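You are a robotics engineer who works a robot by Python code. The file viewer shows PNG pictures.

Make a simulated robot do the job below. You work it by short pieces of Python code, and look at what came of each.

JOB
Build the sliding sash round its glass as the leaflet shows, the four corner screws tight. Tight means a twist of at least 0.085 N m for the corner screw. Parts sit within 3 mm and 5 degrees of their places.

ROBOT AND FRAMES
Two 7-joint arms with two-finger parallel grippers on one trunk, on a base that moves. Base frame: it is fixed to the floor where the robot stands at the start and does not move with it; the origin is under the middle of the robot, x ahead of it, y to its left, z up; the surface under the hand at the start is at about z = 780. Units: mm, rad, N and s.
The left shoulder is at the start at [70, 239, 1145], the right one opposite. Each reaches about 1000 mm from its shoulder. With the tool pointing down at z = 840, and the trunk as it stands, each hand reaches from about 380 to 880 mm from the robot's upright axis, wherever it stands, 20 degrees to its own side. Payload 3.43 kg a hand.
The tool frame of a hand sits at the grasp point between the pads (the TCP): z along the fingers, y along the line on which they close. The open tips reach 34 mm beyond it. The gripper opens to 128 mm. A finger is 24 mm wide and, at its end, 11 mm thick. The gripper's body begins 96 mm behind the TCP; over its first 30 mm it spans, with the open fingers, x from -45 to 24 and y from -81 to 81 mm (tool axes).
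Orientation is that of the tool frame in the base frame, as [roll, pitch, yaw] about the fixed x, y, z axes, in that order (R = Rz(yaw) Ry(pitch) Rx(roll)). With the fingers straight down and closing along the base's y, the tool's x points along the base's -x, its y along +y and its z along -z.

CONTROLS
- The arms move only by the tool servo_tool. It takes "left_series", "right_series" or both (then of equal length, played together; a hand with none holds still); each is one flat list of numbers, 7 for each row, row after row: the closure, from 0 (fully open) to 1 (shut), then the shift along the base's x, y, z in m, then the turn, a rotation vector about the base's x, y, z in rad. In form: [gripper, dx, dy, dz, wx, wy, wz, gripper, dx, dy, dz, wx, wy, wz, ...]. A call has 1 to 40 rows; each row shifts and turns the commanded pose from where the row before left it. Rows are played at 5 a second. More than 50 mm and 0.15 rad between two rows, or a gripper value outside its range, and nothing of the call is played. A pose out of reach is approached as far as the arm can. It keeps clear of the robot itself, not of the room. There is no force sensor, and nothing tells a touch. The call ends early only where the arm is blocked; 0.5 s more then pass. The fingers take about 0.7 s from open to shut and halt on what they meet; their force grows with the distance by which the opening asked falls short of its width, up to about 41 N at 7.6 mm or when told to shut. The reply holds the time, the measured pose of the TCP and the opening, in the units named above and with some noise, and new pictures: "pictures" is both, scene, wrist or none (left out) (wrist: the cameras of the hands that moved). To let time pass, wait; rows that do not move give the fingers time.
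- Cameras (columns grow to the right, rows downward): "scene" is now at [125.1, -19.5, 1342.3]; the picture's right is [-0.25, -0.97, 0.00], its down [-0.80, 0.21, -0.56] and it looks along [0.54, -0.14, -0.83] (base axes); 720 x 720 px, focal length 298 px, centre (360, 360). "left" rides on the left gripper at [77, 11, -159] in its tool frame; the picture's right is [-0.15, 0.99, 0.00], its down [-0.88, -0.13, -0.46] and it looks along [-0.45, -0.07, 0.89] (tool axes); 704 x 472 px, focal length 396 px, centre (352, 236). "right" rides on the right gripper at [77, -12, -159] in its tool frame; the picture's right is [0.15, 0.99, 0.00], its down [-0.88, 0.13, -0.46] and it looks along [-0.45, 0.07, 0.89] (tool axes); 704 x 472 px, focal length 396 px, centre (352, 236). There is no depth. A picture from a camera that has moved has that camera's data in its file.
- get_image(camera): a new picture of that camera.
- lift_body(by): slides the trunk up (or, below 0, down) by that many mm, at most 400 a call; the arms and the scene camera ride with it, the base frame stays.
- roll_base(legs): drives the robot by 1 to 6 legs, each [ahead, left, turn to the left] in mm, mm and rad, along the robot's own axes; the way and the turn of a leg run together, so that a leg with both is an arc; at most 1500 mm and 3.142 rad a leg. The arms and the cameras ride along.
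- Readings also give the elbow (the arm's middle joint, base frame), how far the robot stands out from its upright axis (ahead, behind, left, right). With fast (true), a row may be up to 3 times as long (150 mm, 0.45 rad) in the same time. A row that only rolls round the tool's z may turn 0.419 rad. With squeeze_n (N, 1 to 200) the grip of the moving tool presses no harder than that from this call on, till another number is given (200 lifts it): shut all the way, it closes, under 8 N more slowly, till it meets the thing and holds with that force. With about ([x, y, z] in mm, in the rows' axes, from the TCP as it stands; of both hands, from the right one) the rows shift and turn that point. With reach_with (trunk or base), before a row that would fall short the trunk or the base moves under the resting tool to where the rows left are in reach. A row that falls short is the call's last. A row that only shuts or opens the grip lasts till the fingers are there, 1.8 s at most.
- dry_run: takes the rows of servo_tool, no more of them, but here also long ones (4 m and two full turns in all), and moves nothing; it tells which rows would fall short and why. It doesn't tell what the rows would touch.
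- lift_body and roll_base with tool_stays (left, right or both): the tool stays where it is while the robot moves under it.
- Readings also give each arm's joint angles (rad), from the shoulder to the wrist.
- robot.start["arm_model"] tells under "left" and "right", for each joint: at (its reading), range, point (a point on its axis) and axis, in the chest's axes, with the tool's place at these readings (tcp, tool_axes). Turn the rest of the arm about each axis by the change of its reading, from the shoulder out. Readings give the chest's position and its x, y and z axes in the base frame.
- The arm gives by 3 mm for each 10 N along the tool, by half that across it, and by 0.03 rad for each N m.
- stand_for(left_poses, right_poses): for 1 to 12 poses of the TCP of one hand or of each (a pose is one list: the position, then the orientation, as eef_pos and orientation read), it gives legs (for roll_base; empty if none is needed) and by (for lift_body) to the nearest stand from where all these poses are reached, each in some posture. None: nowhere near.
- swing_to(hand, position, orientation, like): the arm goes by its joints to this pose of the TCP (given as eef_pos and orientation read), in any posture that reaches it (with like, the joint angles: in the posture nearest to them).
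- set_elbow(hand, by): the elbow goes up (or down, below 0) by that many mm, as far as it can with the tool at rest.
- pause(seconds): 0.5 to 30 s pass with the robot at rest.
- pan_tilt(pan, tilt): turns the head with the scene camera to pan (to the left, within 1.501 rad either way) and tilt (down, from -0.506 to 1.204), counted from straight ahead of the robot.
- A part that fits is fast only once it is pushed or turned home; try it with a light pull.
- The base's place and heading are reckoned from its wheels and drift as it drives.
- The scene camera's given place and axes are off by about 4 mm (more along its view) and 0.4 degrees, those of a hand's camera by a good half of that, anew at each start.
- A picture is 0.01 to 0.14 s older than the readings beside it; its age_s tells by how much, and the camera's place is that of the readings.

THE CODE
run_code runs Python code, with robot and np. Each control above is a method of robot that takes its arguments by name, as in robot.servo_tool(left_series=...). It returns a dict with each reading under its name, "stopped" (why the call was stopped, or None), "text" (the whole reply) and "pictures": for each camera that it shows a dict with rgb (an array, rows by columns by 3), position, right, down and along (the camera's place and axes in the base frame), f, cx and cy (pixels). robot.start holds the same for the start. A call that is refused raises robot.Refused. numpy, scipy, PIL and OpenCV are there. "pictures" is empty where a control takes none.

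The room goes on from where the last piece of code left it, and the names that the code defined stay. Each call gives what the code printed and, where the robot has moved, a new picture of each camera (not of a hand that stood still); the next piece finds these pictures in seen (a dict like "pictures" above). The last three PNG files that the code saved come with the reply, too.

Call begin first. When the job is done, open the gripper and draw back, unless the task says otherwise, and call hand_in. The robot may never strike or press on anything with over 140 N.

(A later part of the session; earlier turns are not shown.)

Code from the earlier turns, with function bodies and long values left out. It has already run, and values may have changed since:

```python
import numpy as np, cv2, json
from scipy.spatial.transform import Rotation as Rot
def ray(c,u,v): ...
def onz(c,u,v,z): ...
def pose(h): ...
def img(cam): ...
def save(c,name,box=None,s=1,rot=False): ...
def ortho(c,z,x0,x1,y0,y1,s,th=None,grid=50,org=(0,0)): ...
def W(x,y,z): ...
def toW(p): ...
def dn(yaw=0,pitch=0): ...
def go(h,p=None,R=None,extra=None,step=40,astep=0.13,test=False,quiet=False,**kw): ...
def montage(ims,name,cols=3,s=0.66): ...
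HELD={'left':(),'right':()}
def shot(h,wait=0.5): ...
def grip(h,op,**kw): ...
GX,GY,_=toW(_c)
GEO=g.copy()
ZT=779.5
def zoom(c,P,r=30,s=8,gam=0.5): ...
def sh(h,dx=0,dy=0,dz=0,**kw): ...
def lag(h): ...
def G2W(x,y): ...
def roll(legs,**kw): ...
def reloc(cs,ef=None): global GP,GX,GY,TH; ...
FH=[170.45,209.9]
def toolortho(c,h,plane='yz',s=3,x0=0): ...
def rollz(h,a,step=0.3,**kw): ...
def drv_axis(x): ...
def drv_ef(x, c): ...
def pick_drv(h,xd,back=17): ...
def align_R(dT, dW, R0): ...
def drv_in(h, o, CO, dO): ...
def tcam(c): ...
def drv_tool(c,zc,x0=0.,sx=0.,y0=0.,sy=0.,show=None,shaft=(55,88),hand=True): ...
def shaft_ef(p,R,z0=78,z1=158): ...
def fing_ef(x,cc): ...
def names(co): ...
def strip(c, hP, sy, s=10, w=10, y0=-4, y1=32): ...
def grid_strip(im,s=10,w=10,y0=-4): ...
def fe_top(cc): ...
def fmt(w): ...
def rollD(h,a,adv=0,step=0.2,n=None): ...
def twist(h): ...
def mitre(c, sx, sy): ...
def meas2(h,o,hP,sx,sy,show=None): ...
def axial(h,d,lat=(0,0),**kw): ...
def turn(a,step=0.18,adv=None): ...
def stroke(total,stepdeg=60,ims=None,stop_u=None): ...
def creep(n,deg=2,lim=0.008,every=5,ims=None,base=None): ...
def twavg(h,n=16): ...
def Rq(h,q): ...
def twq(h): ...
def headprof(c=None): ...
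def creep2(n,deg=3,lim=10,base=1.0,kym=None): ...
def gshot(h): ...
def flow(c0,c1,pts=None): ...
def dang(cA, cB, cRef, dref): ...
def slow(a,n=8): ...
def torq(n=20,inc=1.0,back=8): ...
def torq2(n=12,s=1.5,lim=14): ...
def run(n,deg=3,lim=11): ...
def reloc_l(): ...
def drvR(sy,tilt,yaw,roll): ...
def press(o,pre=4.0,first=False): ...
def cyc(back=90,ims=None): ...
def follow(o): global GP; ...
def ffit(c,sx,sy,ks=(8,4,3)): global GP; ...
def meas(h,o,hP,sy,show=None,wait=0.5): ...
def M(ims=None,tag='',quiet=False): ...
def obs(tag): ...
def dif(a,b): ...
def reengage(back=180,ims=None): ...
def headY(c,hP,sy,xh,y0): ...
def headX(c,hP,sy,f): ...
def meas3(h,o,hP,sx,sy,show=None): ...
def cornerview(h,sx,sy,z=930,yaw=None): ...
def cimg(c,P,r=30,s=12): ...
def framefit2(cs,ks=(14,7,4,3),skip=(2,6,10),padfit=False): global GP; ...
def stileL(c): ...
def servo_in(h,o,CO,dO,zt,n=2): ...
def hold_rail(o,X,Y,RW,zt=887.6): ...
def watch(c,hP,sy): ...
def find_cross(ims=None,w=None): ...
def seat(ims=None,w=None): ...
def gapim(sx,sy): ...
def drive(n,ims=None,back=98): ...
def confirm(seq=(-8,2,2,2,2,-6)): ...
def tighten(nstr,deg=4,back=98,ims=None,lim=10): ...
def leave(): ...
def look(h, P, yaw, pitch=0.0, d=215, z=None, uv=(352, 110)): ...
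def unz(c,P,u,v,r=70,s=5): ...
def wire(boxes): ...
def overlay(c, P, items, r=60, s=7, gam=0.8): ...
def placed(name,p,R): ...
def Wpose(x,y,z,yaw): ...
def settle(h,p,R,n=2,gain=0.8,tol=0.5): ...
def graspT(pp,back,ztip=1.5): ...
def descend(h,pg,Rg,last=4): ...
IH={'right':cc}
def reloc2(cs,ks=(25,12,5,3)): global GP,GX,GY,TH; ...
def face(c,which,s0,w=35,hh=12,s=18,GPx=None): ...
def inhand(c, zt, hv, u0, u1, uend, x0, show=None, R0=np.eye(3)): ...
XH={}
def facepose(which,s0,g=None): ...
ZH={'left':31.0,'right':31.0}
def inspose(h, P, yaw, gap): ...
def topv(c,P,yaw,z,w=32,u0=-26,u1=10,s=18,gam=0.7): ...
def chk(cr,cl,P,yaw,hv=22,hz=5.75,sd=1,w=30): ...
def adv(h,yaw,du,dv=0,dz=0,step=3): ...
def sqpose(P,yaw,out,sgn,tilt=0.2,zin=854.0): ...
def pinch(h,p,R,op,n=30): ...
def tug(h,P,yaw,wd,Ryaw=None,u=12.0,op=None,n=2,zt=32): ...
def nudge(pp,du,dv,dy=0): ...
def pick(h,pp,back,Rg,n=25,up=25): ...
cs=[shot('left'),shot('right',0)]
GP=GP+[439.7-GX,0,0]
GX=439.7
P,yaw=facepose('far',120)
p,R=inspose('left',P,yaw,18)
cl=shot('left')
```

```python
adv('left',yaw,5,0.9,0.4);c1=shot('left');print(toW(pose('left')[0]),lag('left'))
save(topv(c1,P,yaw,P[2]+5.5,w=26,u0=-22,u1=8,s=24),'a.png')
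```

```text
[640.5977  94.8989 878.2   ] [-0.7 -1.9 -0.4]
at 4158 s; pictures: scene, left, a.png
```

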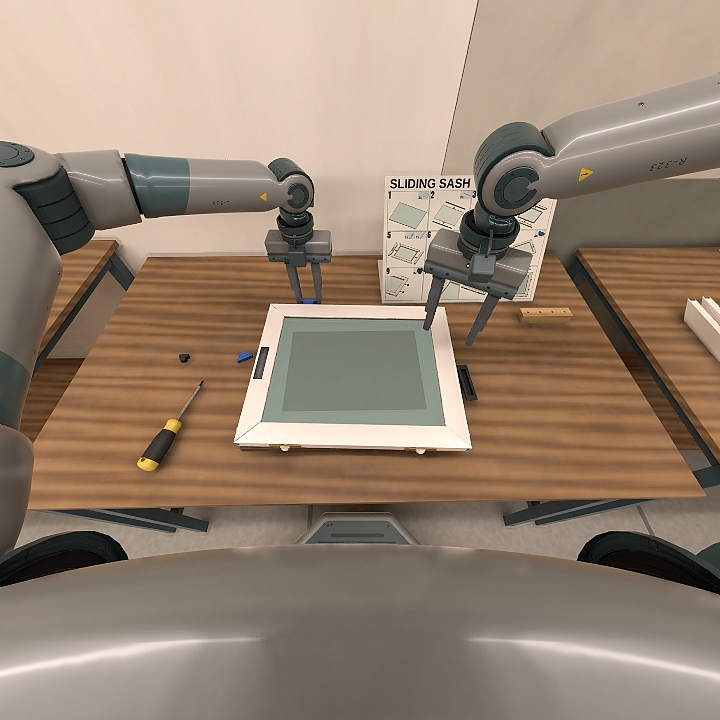

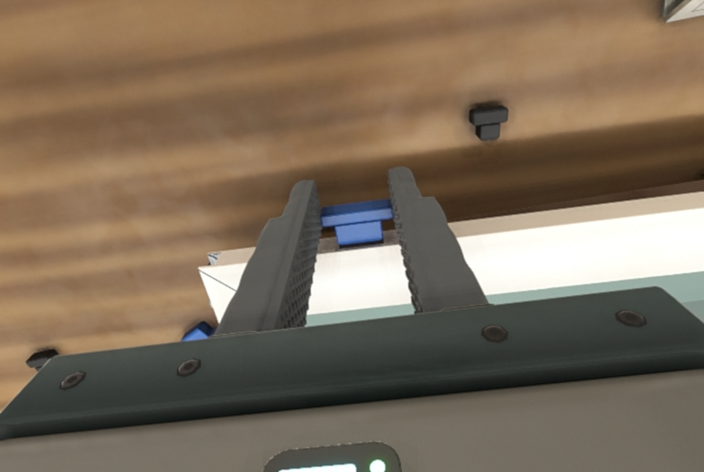

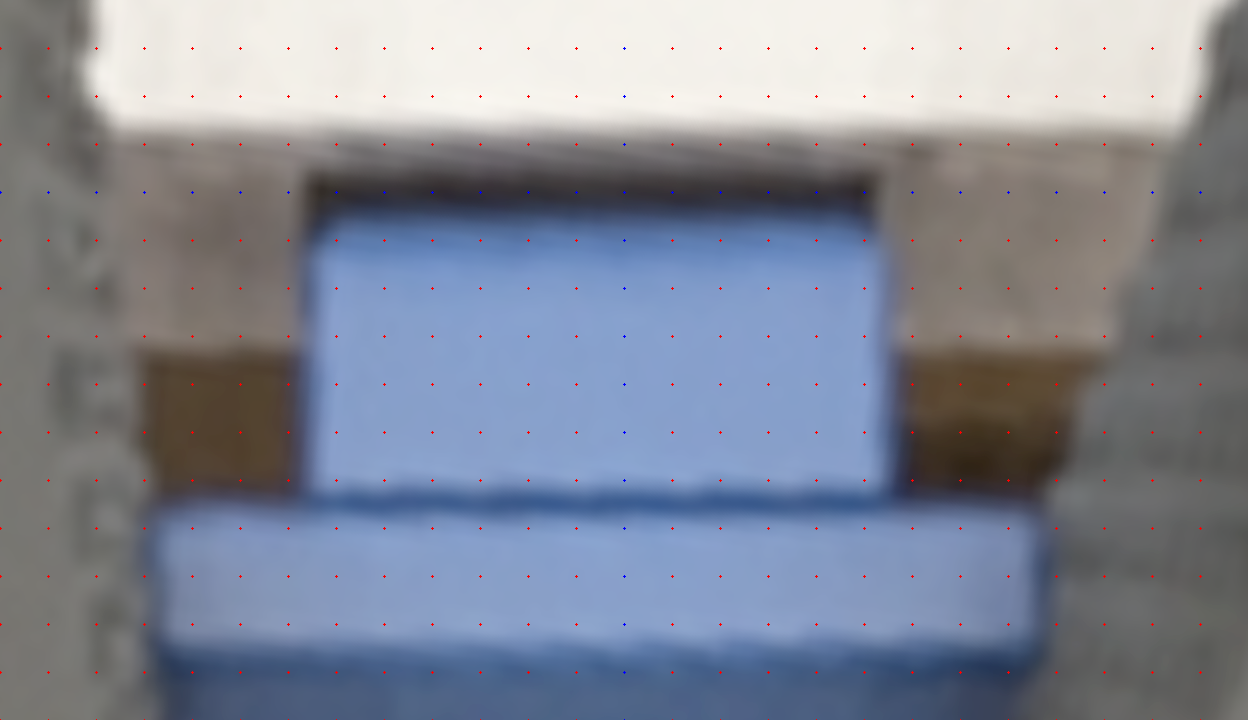

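```python
adv('left',yaw,0.5,0.2,0.7);adv('left',yaw,5.5,0,0,step=1.2);c1=shot('left');print(toW(pose('left')[0]),lag('left'))
save(topv(c1,P,yaw,P[2]+5.5,w=26,u0=-22,u1=8,s=24),'a.png')
```

```text
[635.4879  95.2862 878.8   ] [ 0.2 -1.5 -0.5]
at 4161 s; pictures: scene, left, a.png
```

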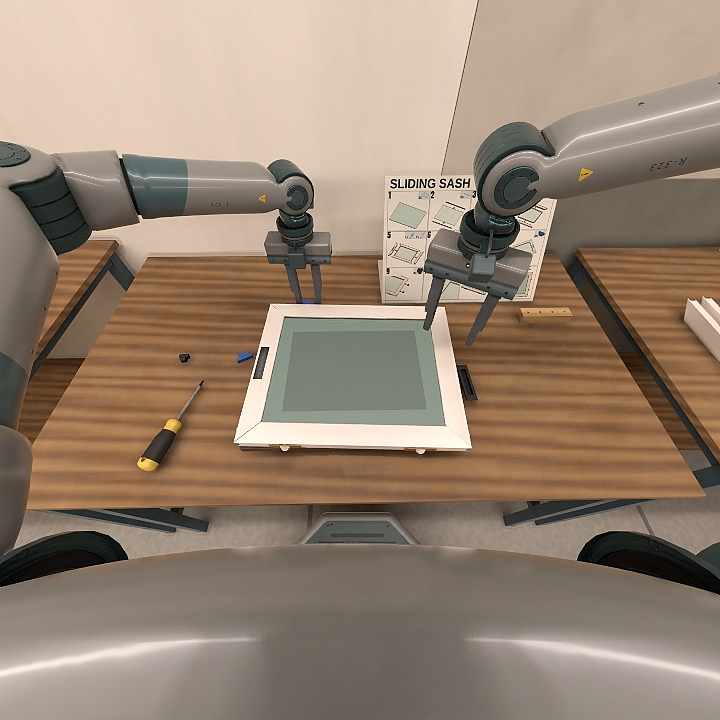

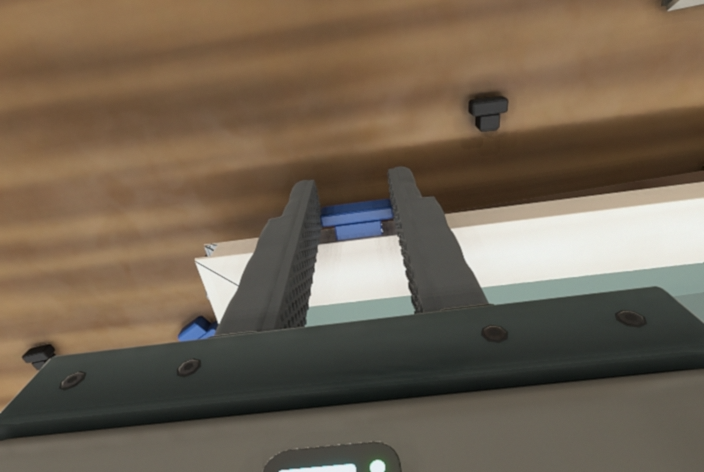

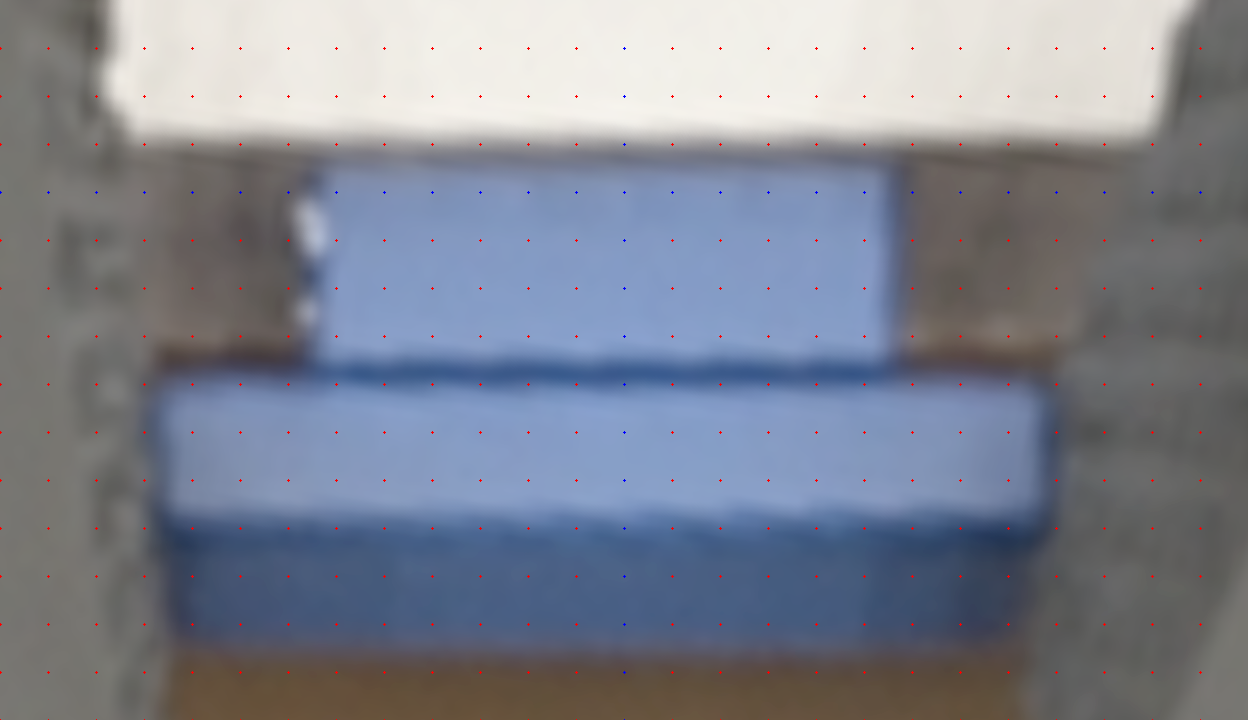

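```python
adv('left',yaw,9,0,0,step=1.5);c1=shot('left');print(toW(pose('left')[0]),lag('left'))
grip('left',50,squeeze_n=200);HELD['left']=();adv('left',yaw,-10,step=8);c2=shot('left')
montage([topv(c,P,yaw,P[2]+5.5,w=26,u0=-16,u1=8,s=16) for c in (c1,c2)],'a.png',cols=2,s=1)
sh('left',0,0,45,quiet=True);grip('left',62)
p,R=sqpose(P,yaw,6,-1);print(toW(p))
go('left',p+W(0,0,35),R,extra=0);settle('left',p+W(0,0,25),R,n=1)
framefit2([shot('left'),shot('right',0)],ks=(6,4,3),skip=())
```

```text
[627.7293  96.5123 877.8   ] [ 1.5 -0.7 -1.5]
[605.5707  97.4639 883.346 ]
left W [605.2  97.6 917.5] err [-0.3  0.1 -0.8] [ 0.003  0.002 -0.003] q [ 1.61  0.43 -1.7   1.44 -1.36  1.57 -0.59] t 4169.1
left W [605.5  97.3 909.8] err [-0.  -0.2  1.5] [ 0.003  0.    -0.001]
fit [440.308  -15.9844  -0.037 ] +- [0.105 0.105 0.001] res 0.31 [(0, 1, 13), (0, 2, 14), (0, 5, 13), (0, 9, 12), (1, 0, 26), (1, 1, 13)]
rel jig [ 0.815  -2.5607 -0.037 ]
at 4171 s; pictures: scene, left, a.png
```

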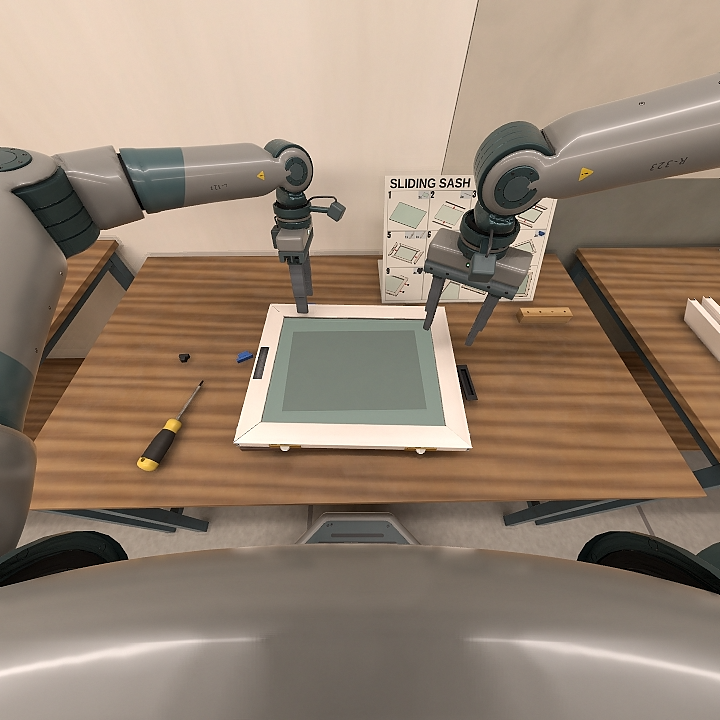

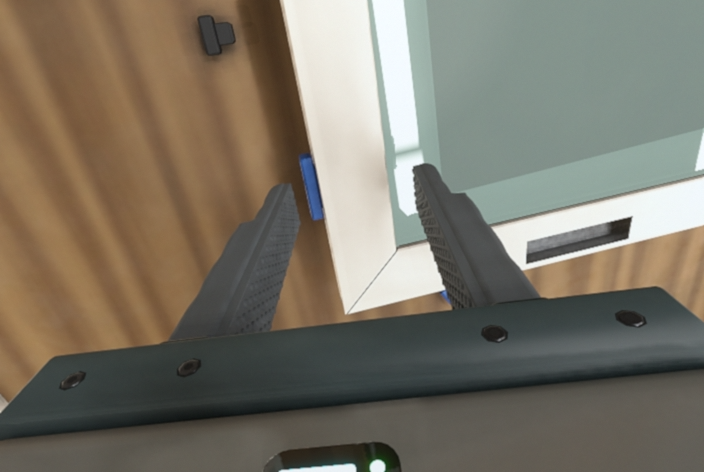

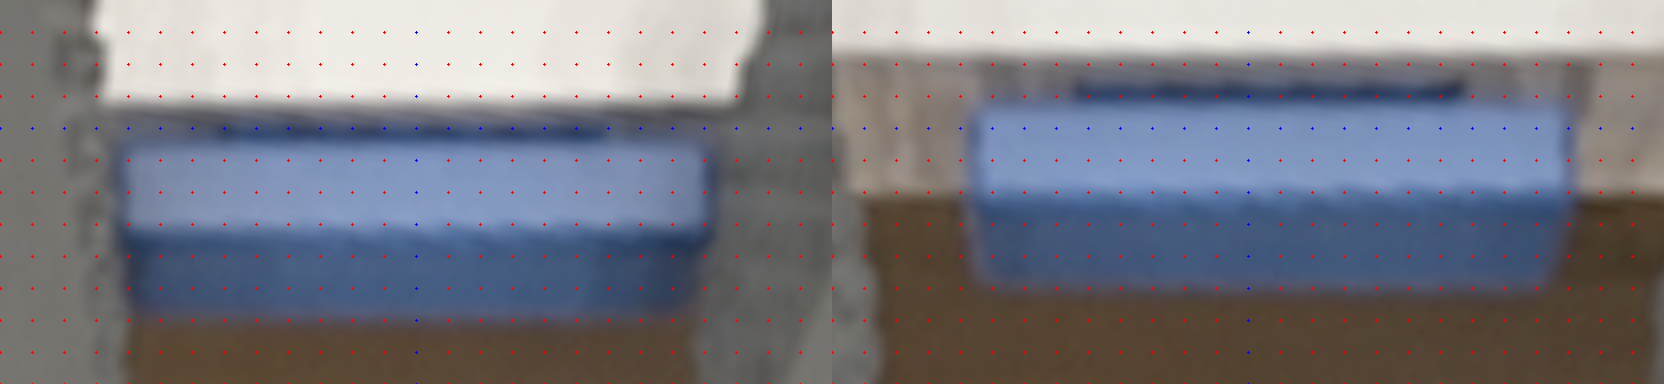

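```python
P,yaw=facepose('far',120);p,R=sqpose(P,yaw,6,-1)
cc3=pinch('left',p,R,62)
montage([zoom(c,W(*P),r=60,s=4,gam=0.8) for c in cc3],'b.png',cols=3,s=1)
tug('left',P,yaw,38,u=13.2)
```

```text
left W [604.4  97.7 887.2] err [-0.6 -0.3 -0.1] [-0.005 -0.007  0.002]
left down [605.6  98.4 883.6] err [0.6 0.4 0.3] [-0.003 -0.004  0.007]
open 47.4 47.4 [603.5584  98.2464 883.2   ] [-1.6 -0.3 -0.3]
left W [632.3  97.5 879.9] err [-1.   0.6 -0.6] [ 0.002 -0.004 -0.007]
held 37.6 [ 0.2 -1.1 -1.2]
37.5 [-1.3 -0.4 -2.2]
24.6 [ 0.3 -1.5 -1.2]
at 4199 s; pictures: scene, left, b.png, a.png
```

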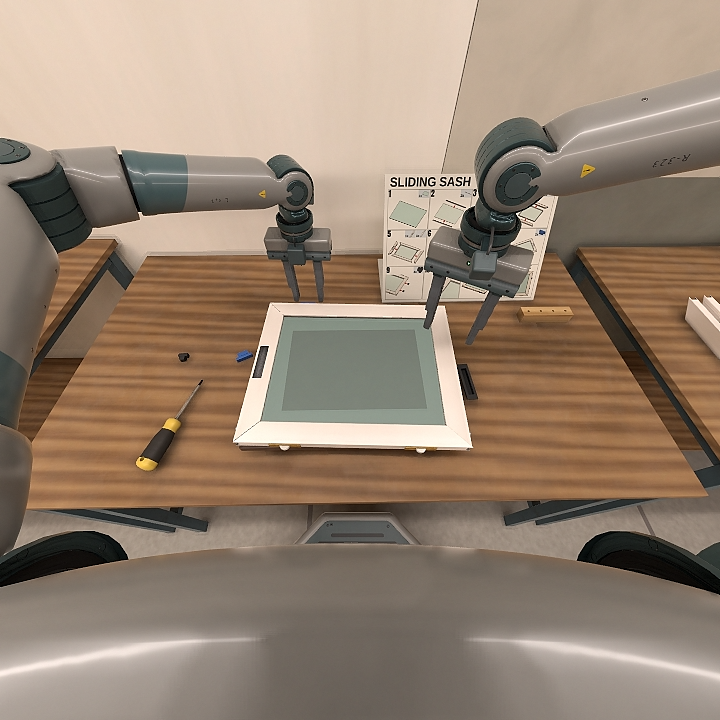

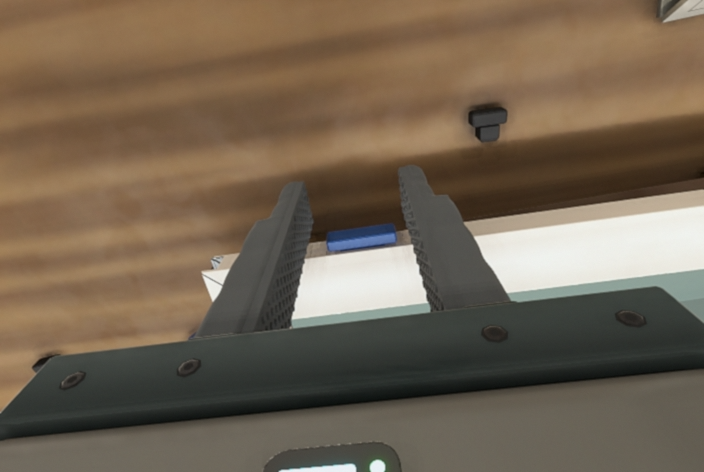

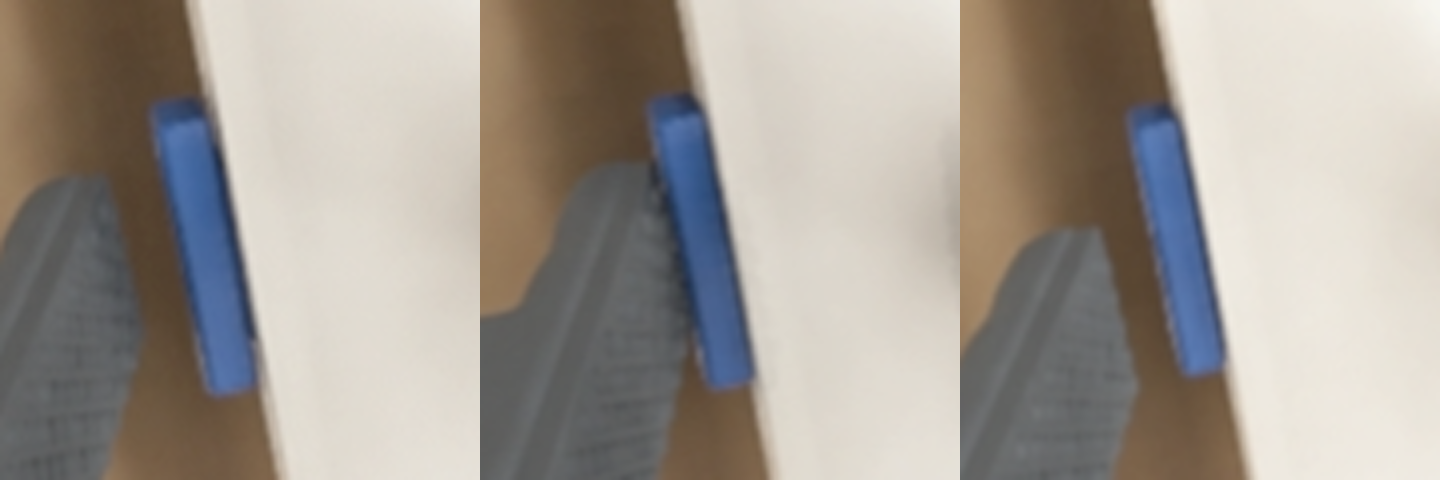

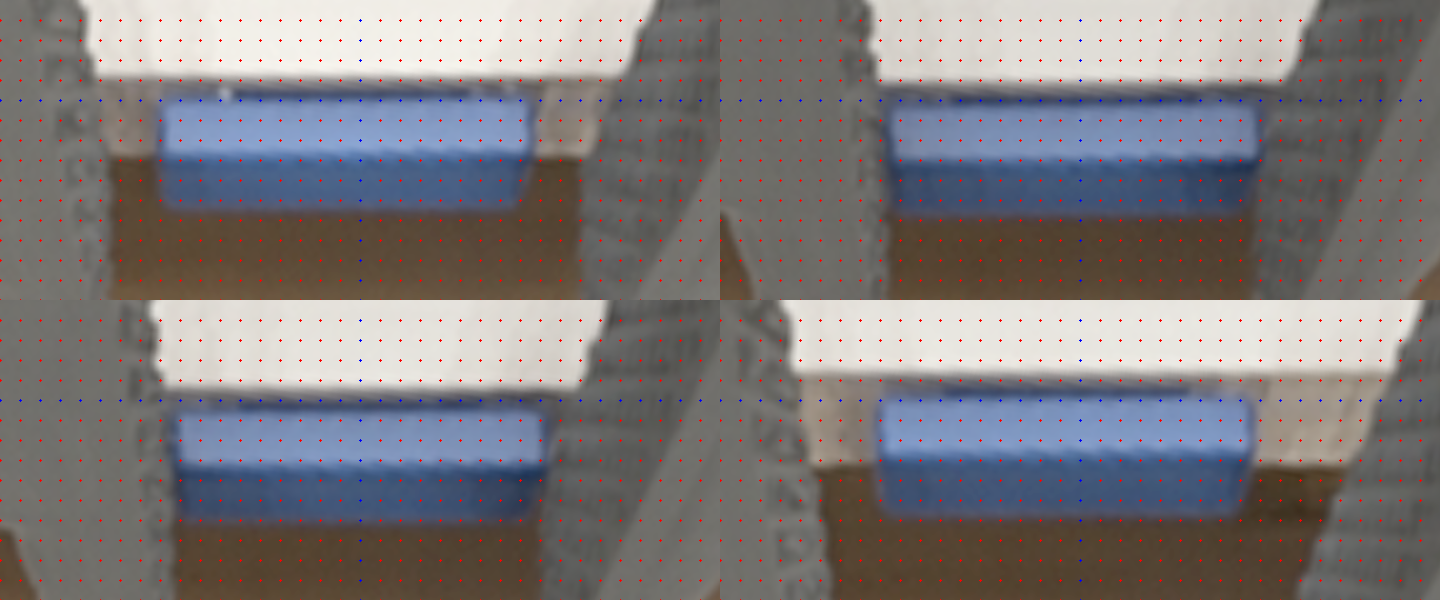

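```python
sh('left',0,0,60,quiet=True);grip('left',52)
go('left',W(530,250,925),dn(0.5),extra=0)
c=shot('left');save(ortho(c,ZT+11,480,560,185,285,10,grid=10),'a.png')
print(GY+GEO[12],[G2W(x,FH[1]) for x in (40,100)])
```

```text
left W [529.8 250.7 923.1] err [-0.2  0.7 -1.9] [-0.001  0.001  0.   ] q [ 1.69  0.88 -1.78  1.97 -1.55  1.44 -1.55] t 4205.5
194.29888276511147 [array([488.0506, 192.2911]), array([548.0094, 190.07  ])]
at 4206 s; pictures: scene, left, a.png
```

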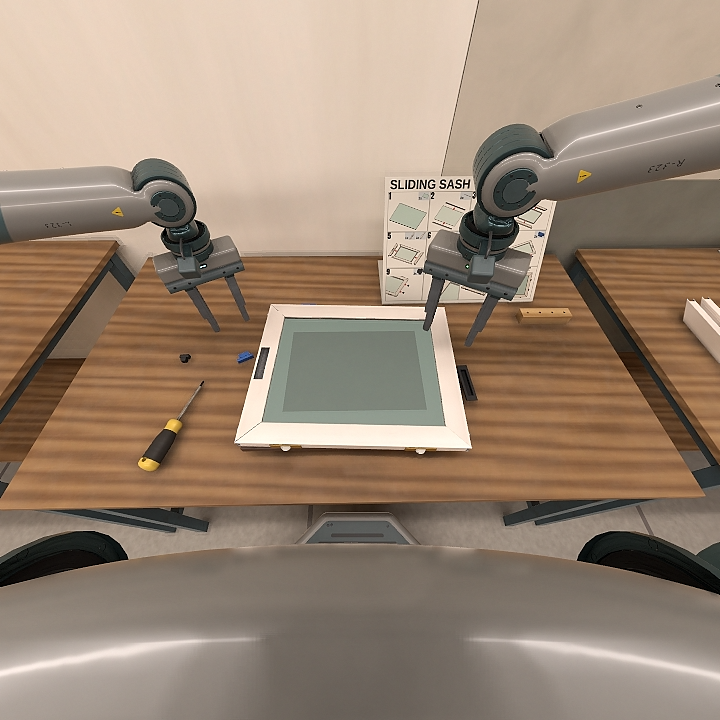

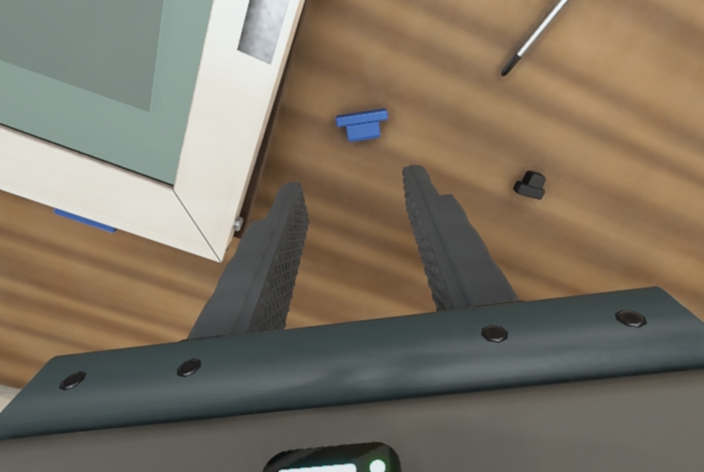

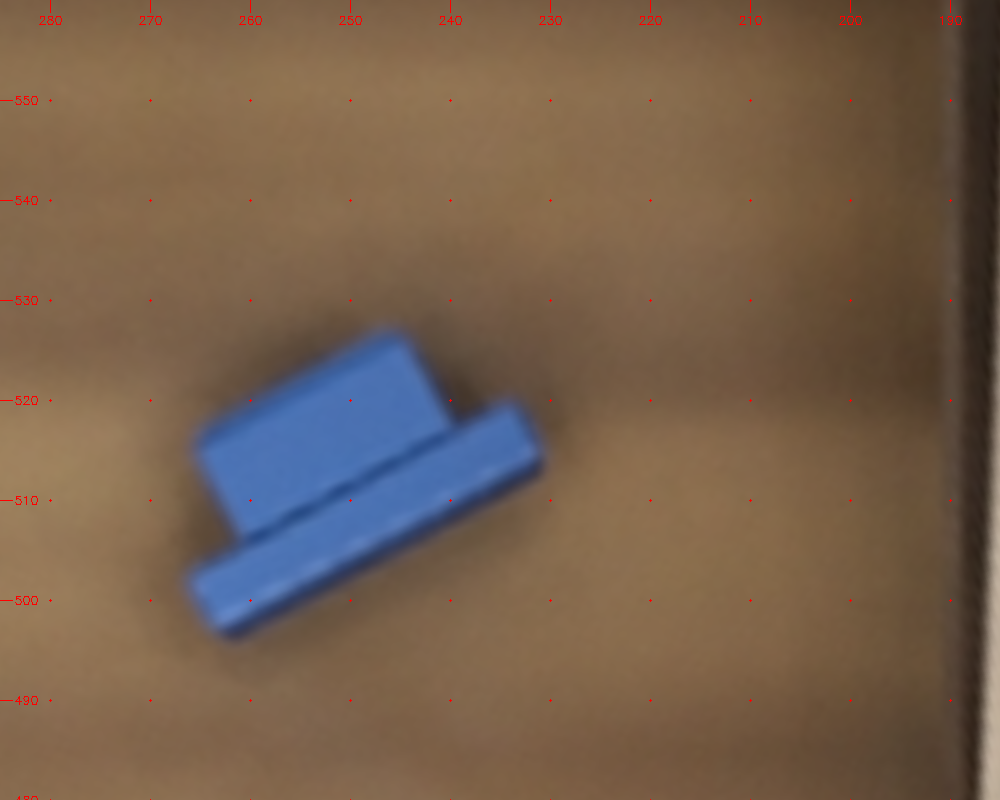

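```python
FP=[511.3,250.2,ZT+5.5,0.505];grip('left',47)
Rg=dn(FP[3]);pg=graspT(FP,10.5)
go('left',pg+W(0,2,25),Rg,extra=0,quiet=True,step=25);settle('left',pg+W(0,0,22),Rg)
c=shot('left');p,R=Wpose(*FP)
save(overlay(c,p,[(placed('guide',p,R),(255,0,0))],r=60,s=8),'a.png')
```

```text
left W [501.9 244.5 837.2] err [-0.3 -0.6 -0.5] [-0.001  0.001 -0.004]
at 4211 s; pictures: scene, left, a.png
```

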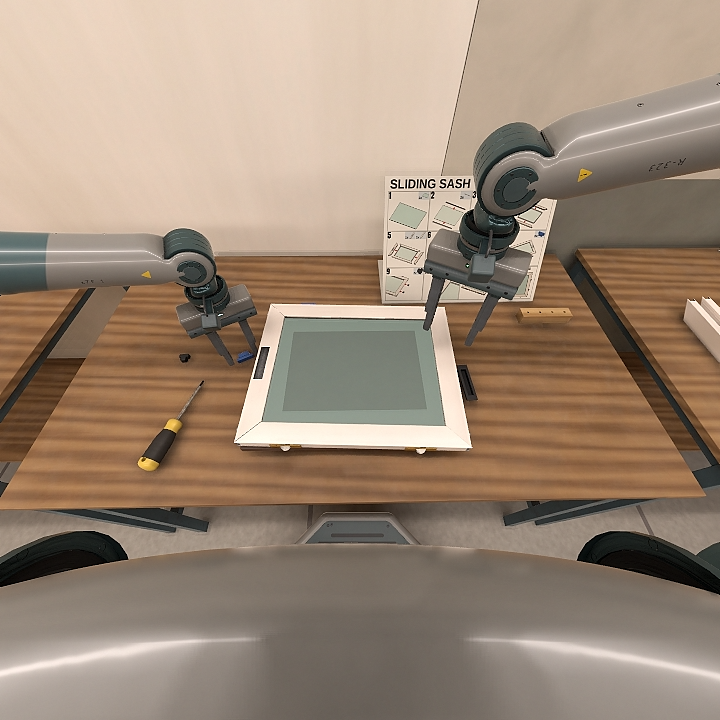

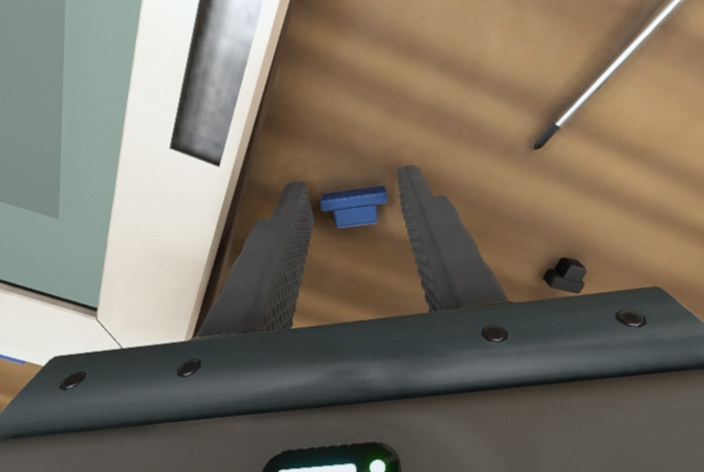

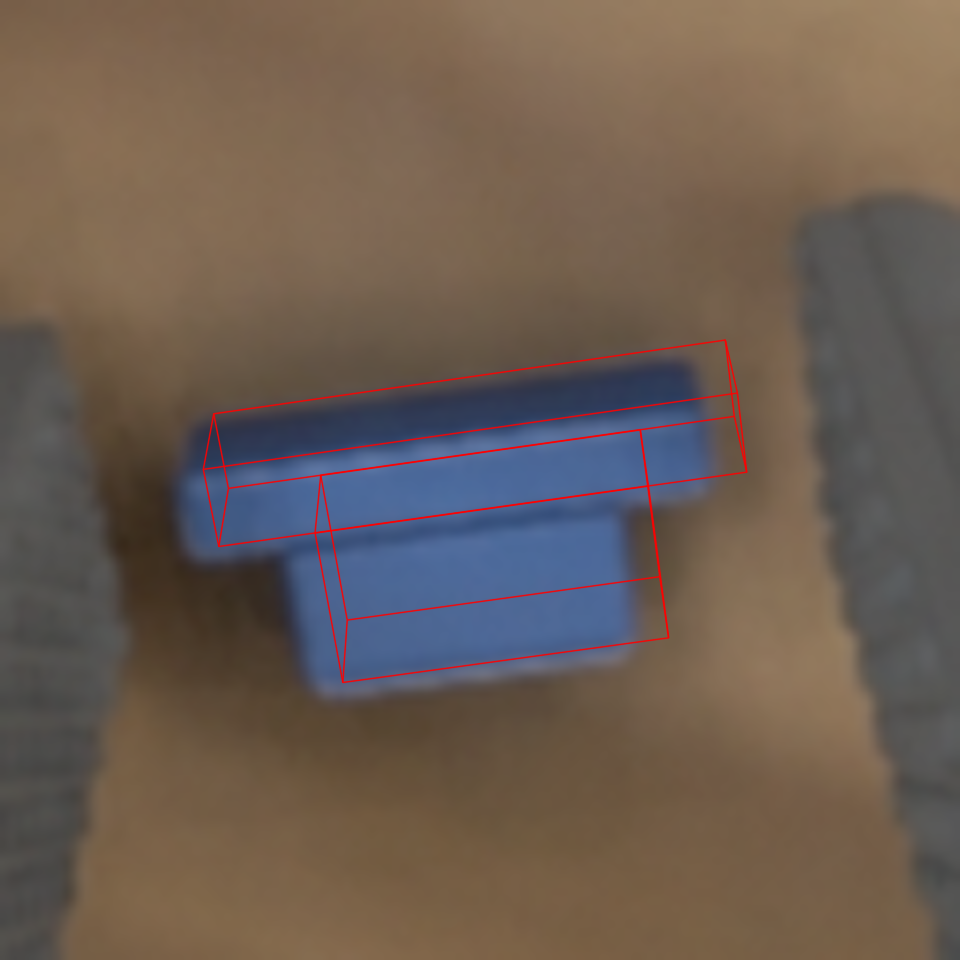

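```python
nudge(FP,1.2,-2.1)
pick('left',FP,10.0,Rg)
XH['left']=inhand(IH['left'],ZH['left']-5.5,12,1,10,11.2,[-10.5,0,0])
```

```text
left W [504.6 244.4 820.1] err [0.  0.3 0.4] [-0.001  0.001 -0.004]
left down [503.7 244.7 814.7] err [-1.   0.6 -1. ] [-0.001  0.001 -0.004]
37.1
37.1 [503.4558 244.2265 814.7   ] [np.float64(814.7), np.float64(814.7), np.float64(814.7)]
ZH 29.70000000000016
fit [-10.345   -0.0923   0.0104  12.0059] +- [0.094 0.099 0.015 0.059] res 0.05 [(0, 0, 20), (0, 1, 20), (0, 2, 20)]
at 4217 s; pictures: scene, left, a.png
```

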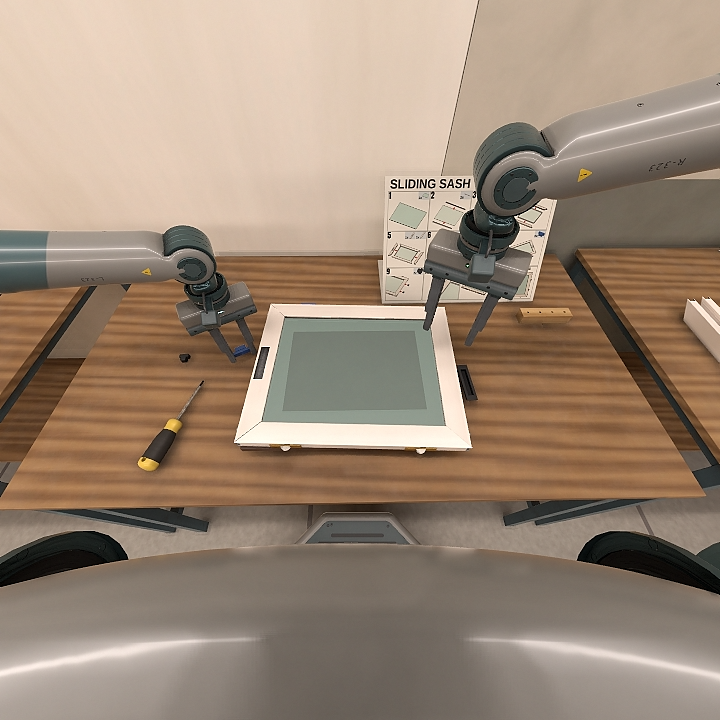

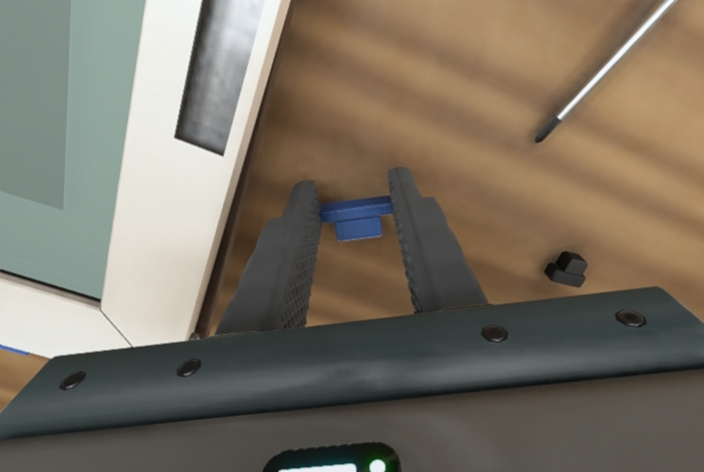

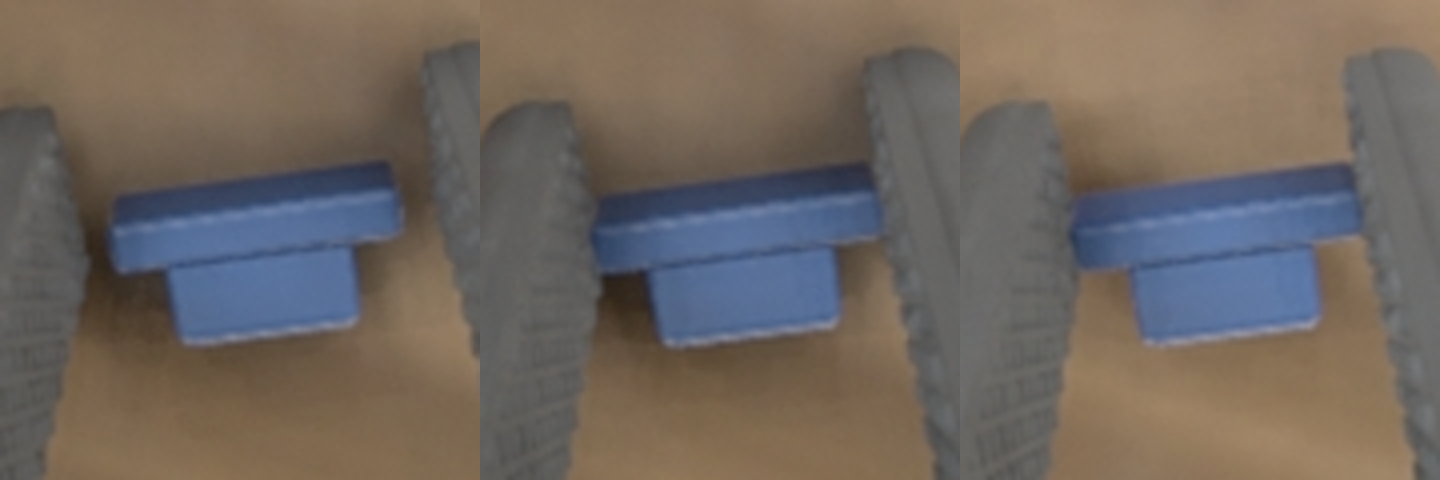

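```python
sc=seen['scene'] if 'scene' in seen else img('scene')
b=toW(onz(sc,382,303,ZT+2));print(b)
d=toW(ray(sc,386,176));o=toW(sc['position'])
for z in (980,1000,1020,1040): print(z,(o+d*(z-o[2])/d[2]).round(0))
d=toW(ray(sc,559,177));b2=toW(onz(sc,534,302,ZT+2));print(b2)
for z in (980,1000,1020,1040): print(z,(o+d*(z-o[2])/d[2]).round(0))
ZH['left']=30.1;HELD['left']=([[x,y,z] for x in (-26,-4) for y in (-21,21) for z in (22,37)],)
sh('left',0,10,100,quiet=True)
go('right',W(380,-390,1000),dn(-0.8),extra=0,quiet=True)
go('left',W(540,0,945),dn(np.pi),extra=0)
cs=[shot('left'),shot('right',0)];framefit2(cs,ks=(6,4,3),skip=())
```

```text
[688.7919 -84.262  781.5   ]
980 [ 978. -100.  980.]
1000 [ 933.  -95. 1000.]
1020 [ 888.  -91. 1020.]
1040 [ 844.  -87. 1040.]
[ 686.2819 -506.6386  781.5   ]
980 [ 965. -576.  980.]
1000 [ 921. -547. 1000.]
1020 [ 877. -519. 1020.]
1040 [ 833. -490. 1040.]
left W [539.3  -0.4 941.4] err [-0.7 -0.4 -3.6] [ 0.001 -0.004 -0.005] q [ 1.73  0.33 -1.77  1.77 -1.46  1.4   1.43] t 4225.3
fit [441.2538 -15.4695  -0.0391] +- [0.046 0.069 0.   ] res 0.27 [(0, 0, 3), (0, 1, 26), (0, 2, 17), (0, 5, 25), (0, 9, 30), (1, 0, 20), (1, 4, 19), (1, 8, 17)]
rel jig [ 1.7608 -2.0458 -0.0391]
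at 4226 s; pictures: scene, right, left
```

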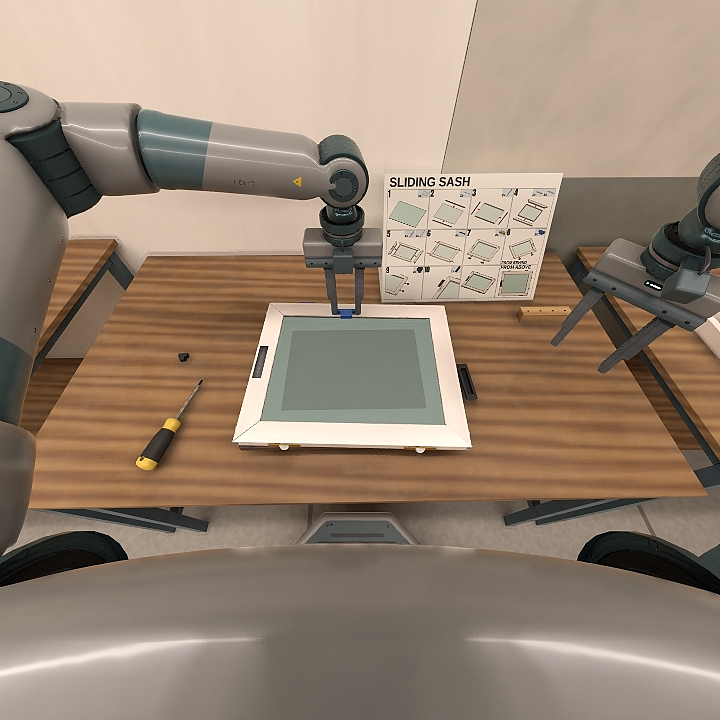

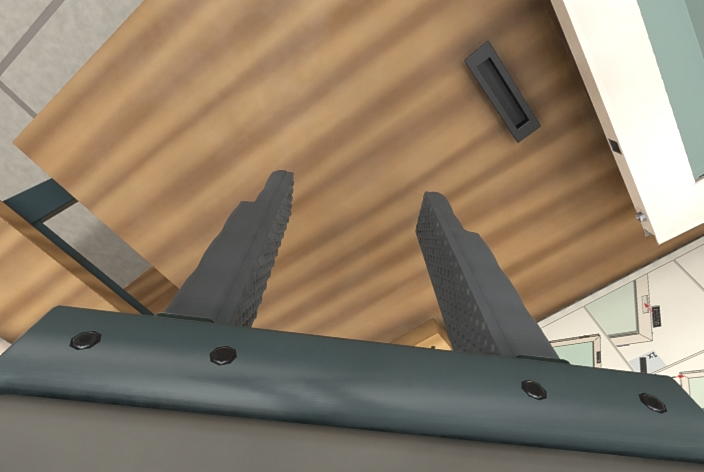

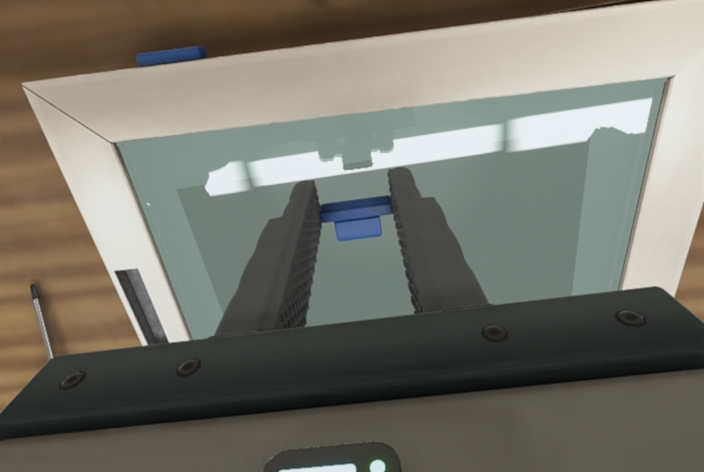

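```python
P,yaw=facepose('far',-120);p,R=inspose('left',P,yaw,18);print(toW(p))
go('left',p+W(0,0,45),R,extra=0,quiet=True);go('left',p,R,step=12,extra=0);settle('left',p,R,n=3)
cl=shot('left');save(topv(cl,P,yaw,P[2]+5.5,w=26,u0=-26,u1=10,s=24),'a.png')
```

```text
[ 635.2067 -143.1335  878.5592]
left W [ 635.3 -143.3  874.8] err [ 0.1 -0.2 -3.8] [ 0.005 -0.003  0.001] q [ 1.58 -0.09 -1.78  1.05 -1.47  1.4   1.12] t 4228.5
left W [ 635.4 -144.2  878. ] err [ 0.2 -1.1 -0.6] [ 0.009  0.008 -0.009]
at 4232 s; pictures: scene, left, a.png
```

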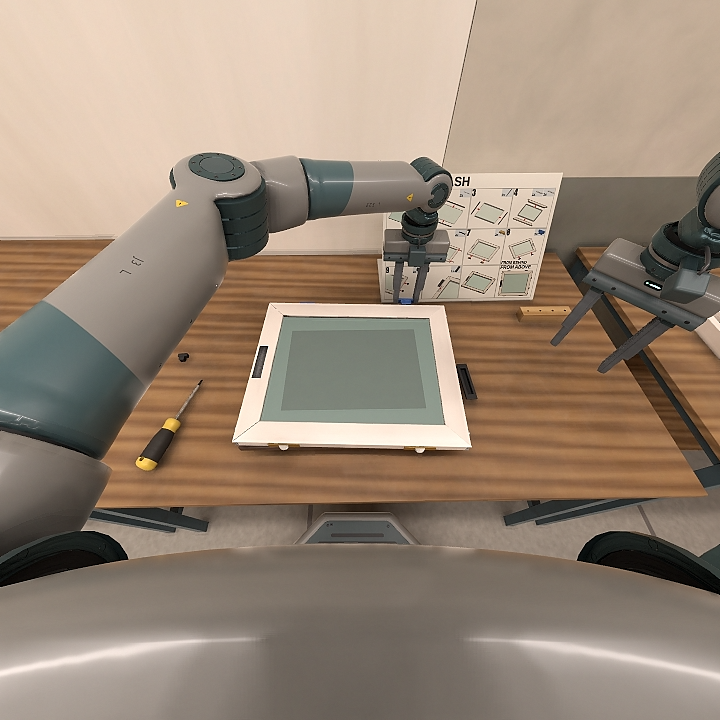

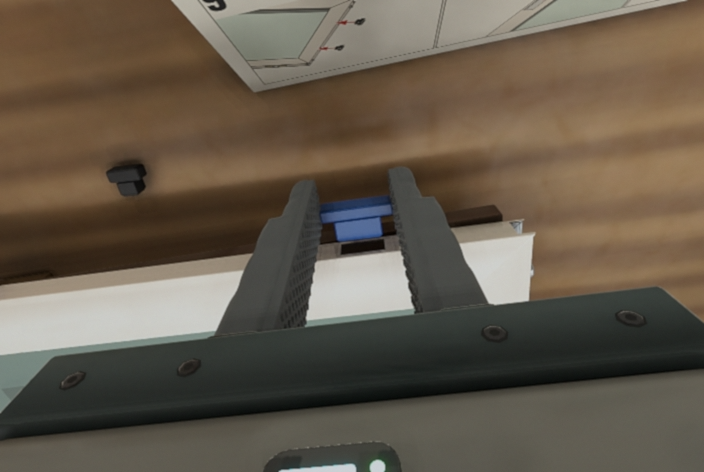

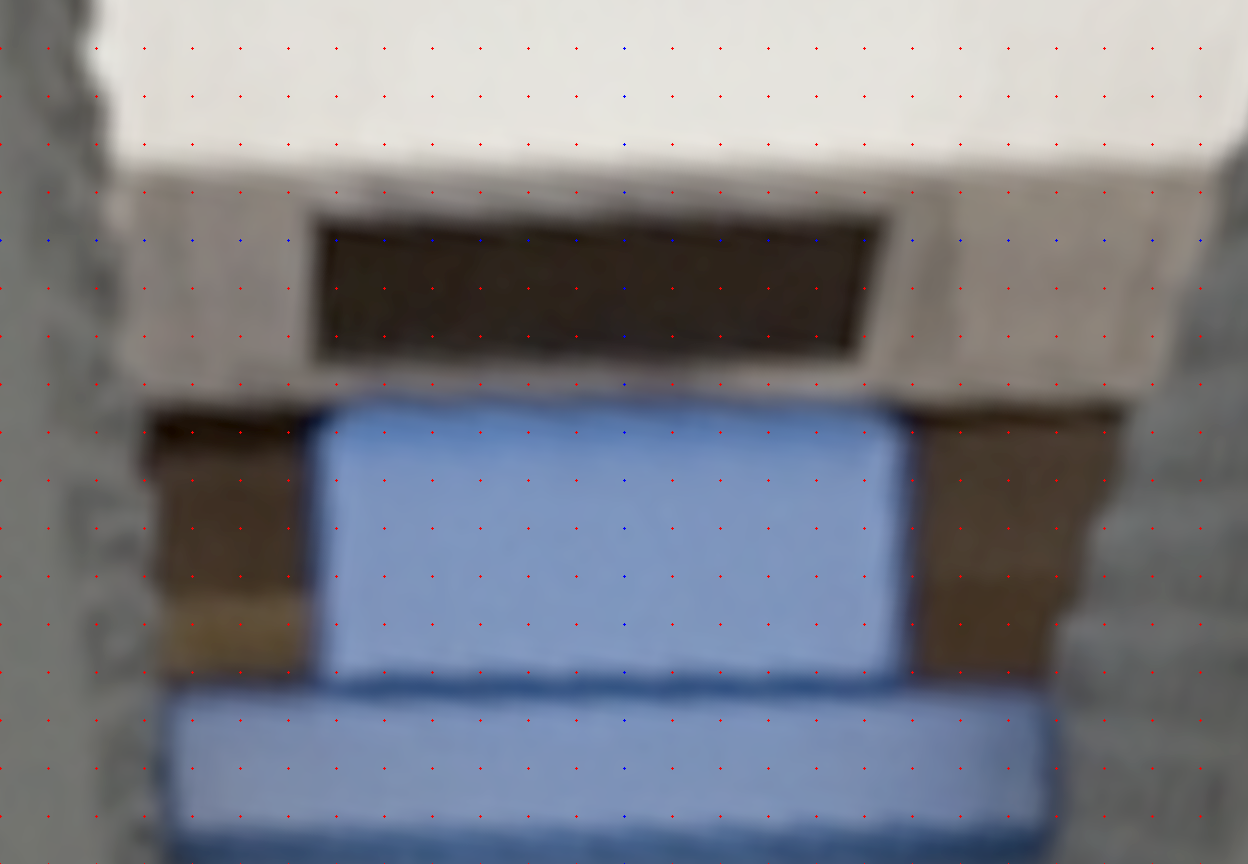

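```python
adv('left',yaw,5,0.4,0.4);c1=shot('left');print(toW(pose('left')[0]),lag('left'),toW(Rot.from_matrix(pose('left')[1]@R.T).as_rotvec()).round(3))
save(topv(c1,P,yaw,P[2]+5.5,w=26,u0=-22,u1=8,s=24),'a.png')
```

```text
[ 629.8975 -143.9826  877.8   ] [-0.5 -0.6 -3.2] [ 0.009  0.008 -0.009]
at 4233 s; pictures: scene, left, a.png
```

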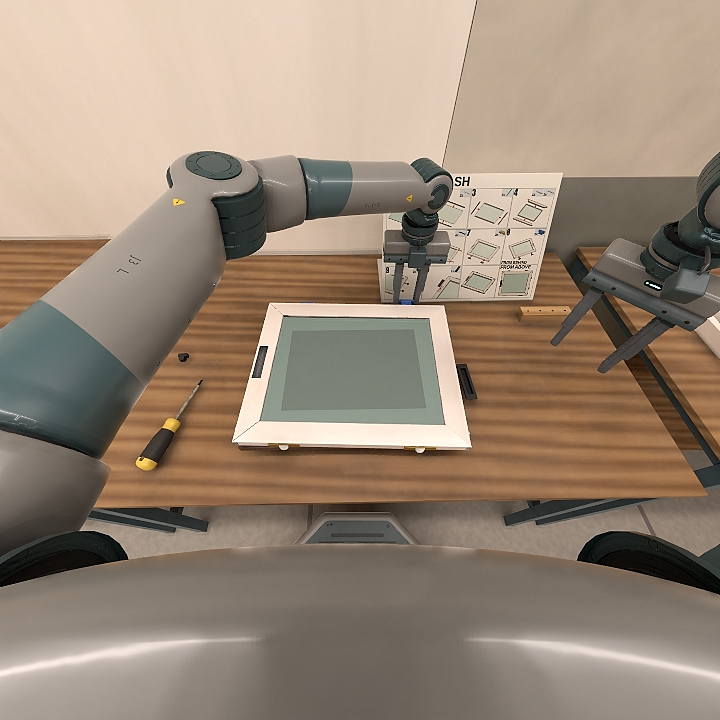

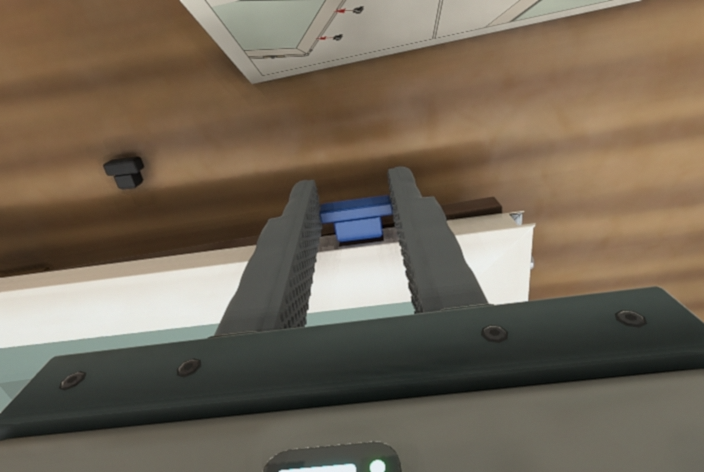

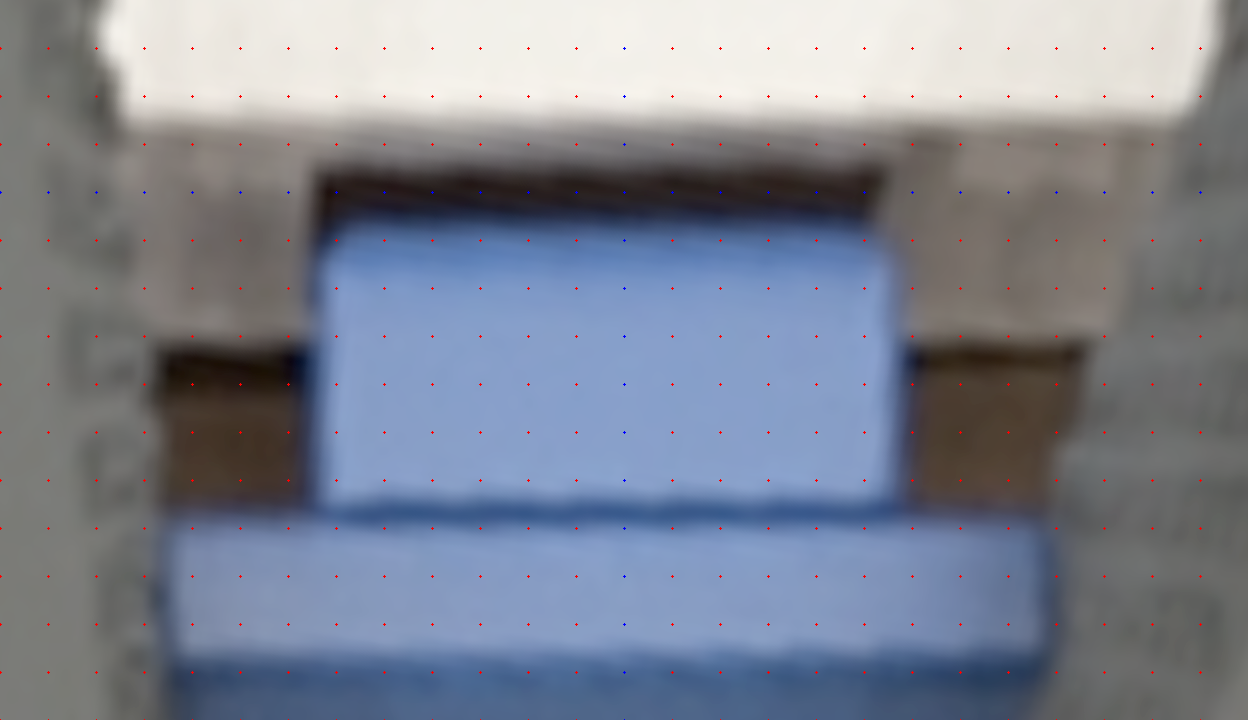

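```python
adv('left',yaw,0.5,0.2,0.4);adv('left',yaw,6,0,0,step=1.2);c1=shot('left');print(toW(pose('left')[0]),lag('left'))
save(topv(c1,P,yaw,P[2]+5.5,w=26,u0=-22,u1=8,s=24),'a.png')
```

```text
[ 625.2219 -143.7026  879.4   ] [ 1.4 -0.4 -2. ]
at 4236 s; pictures: scene, left, a.png
```

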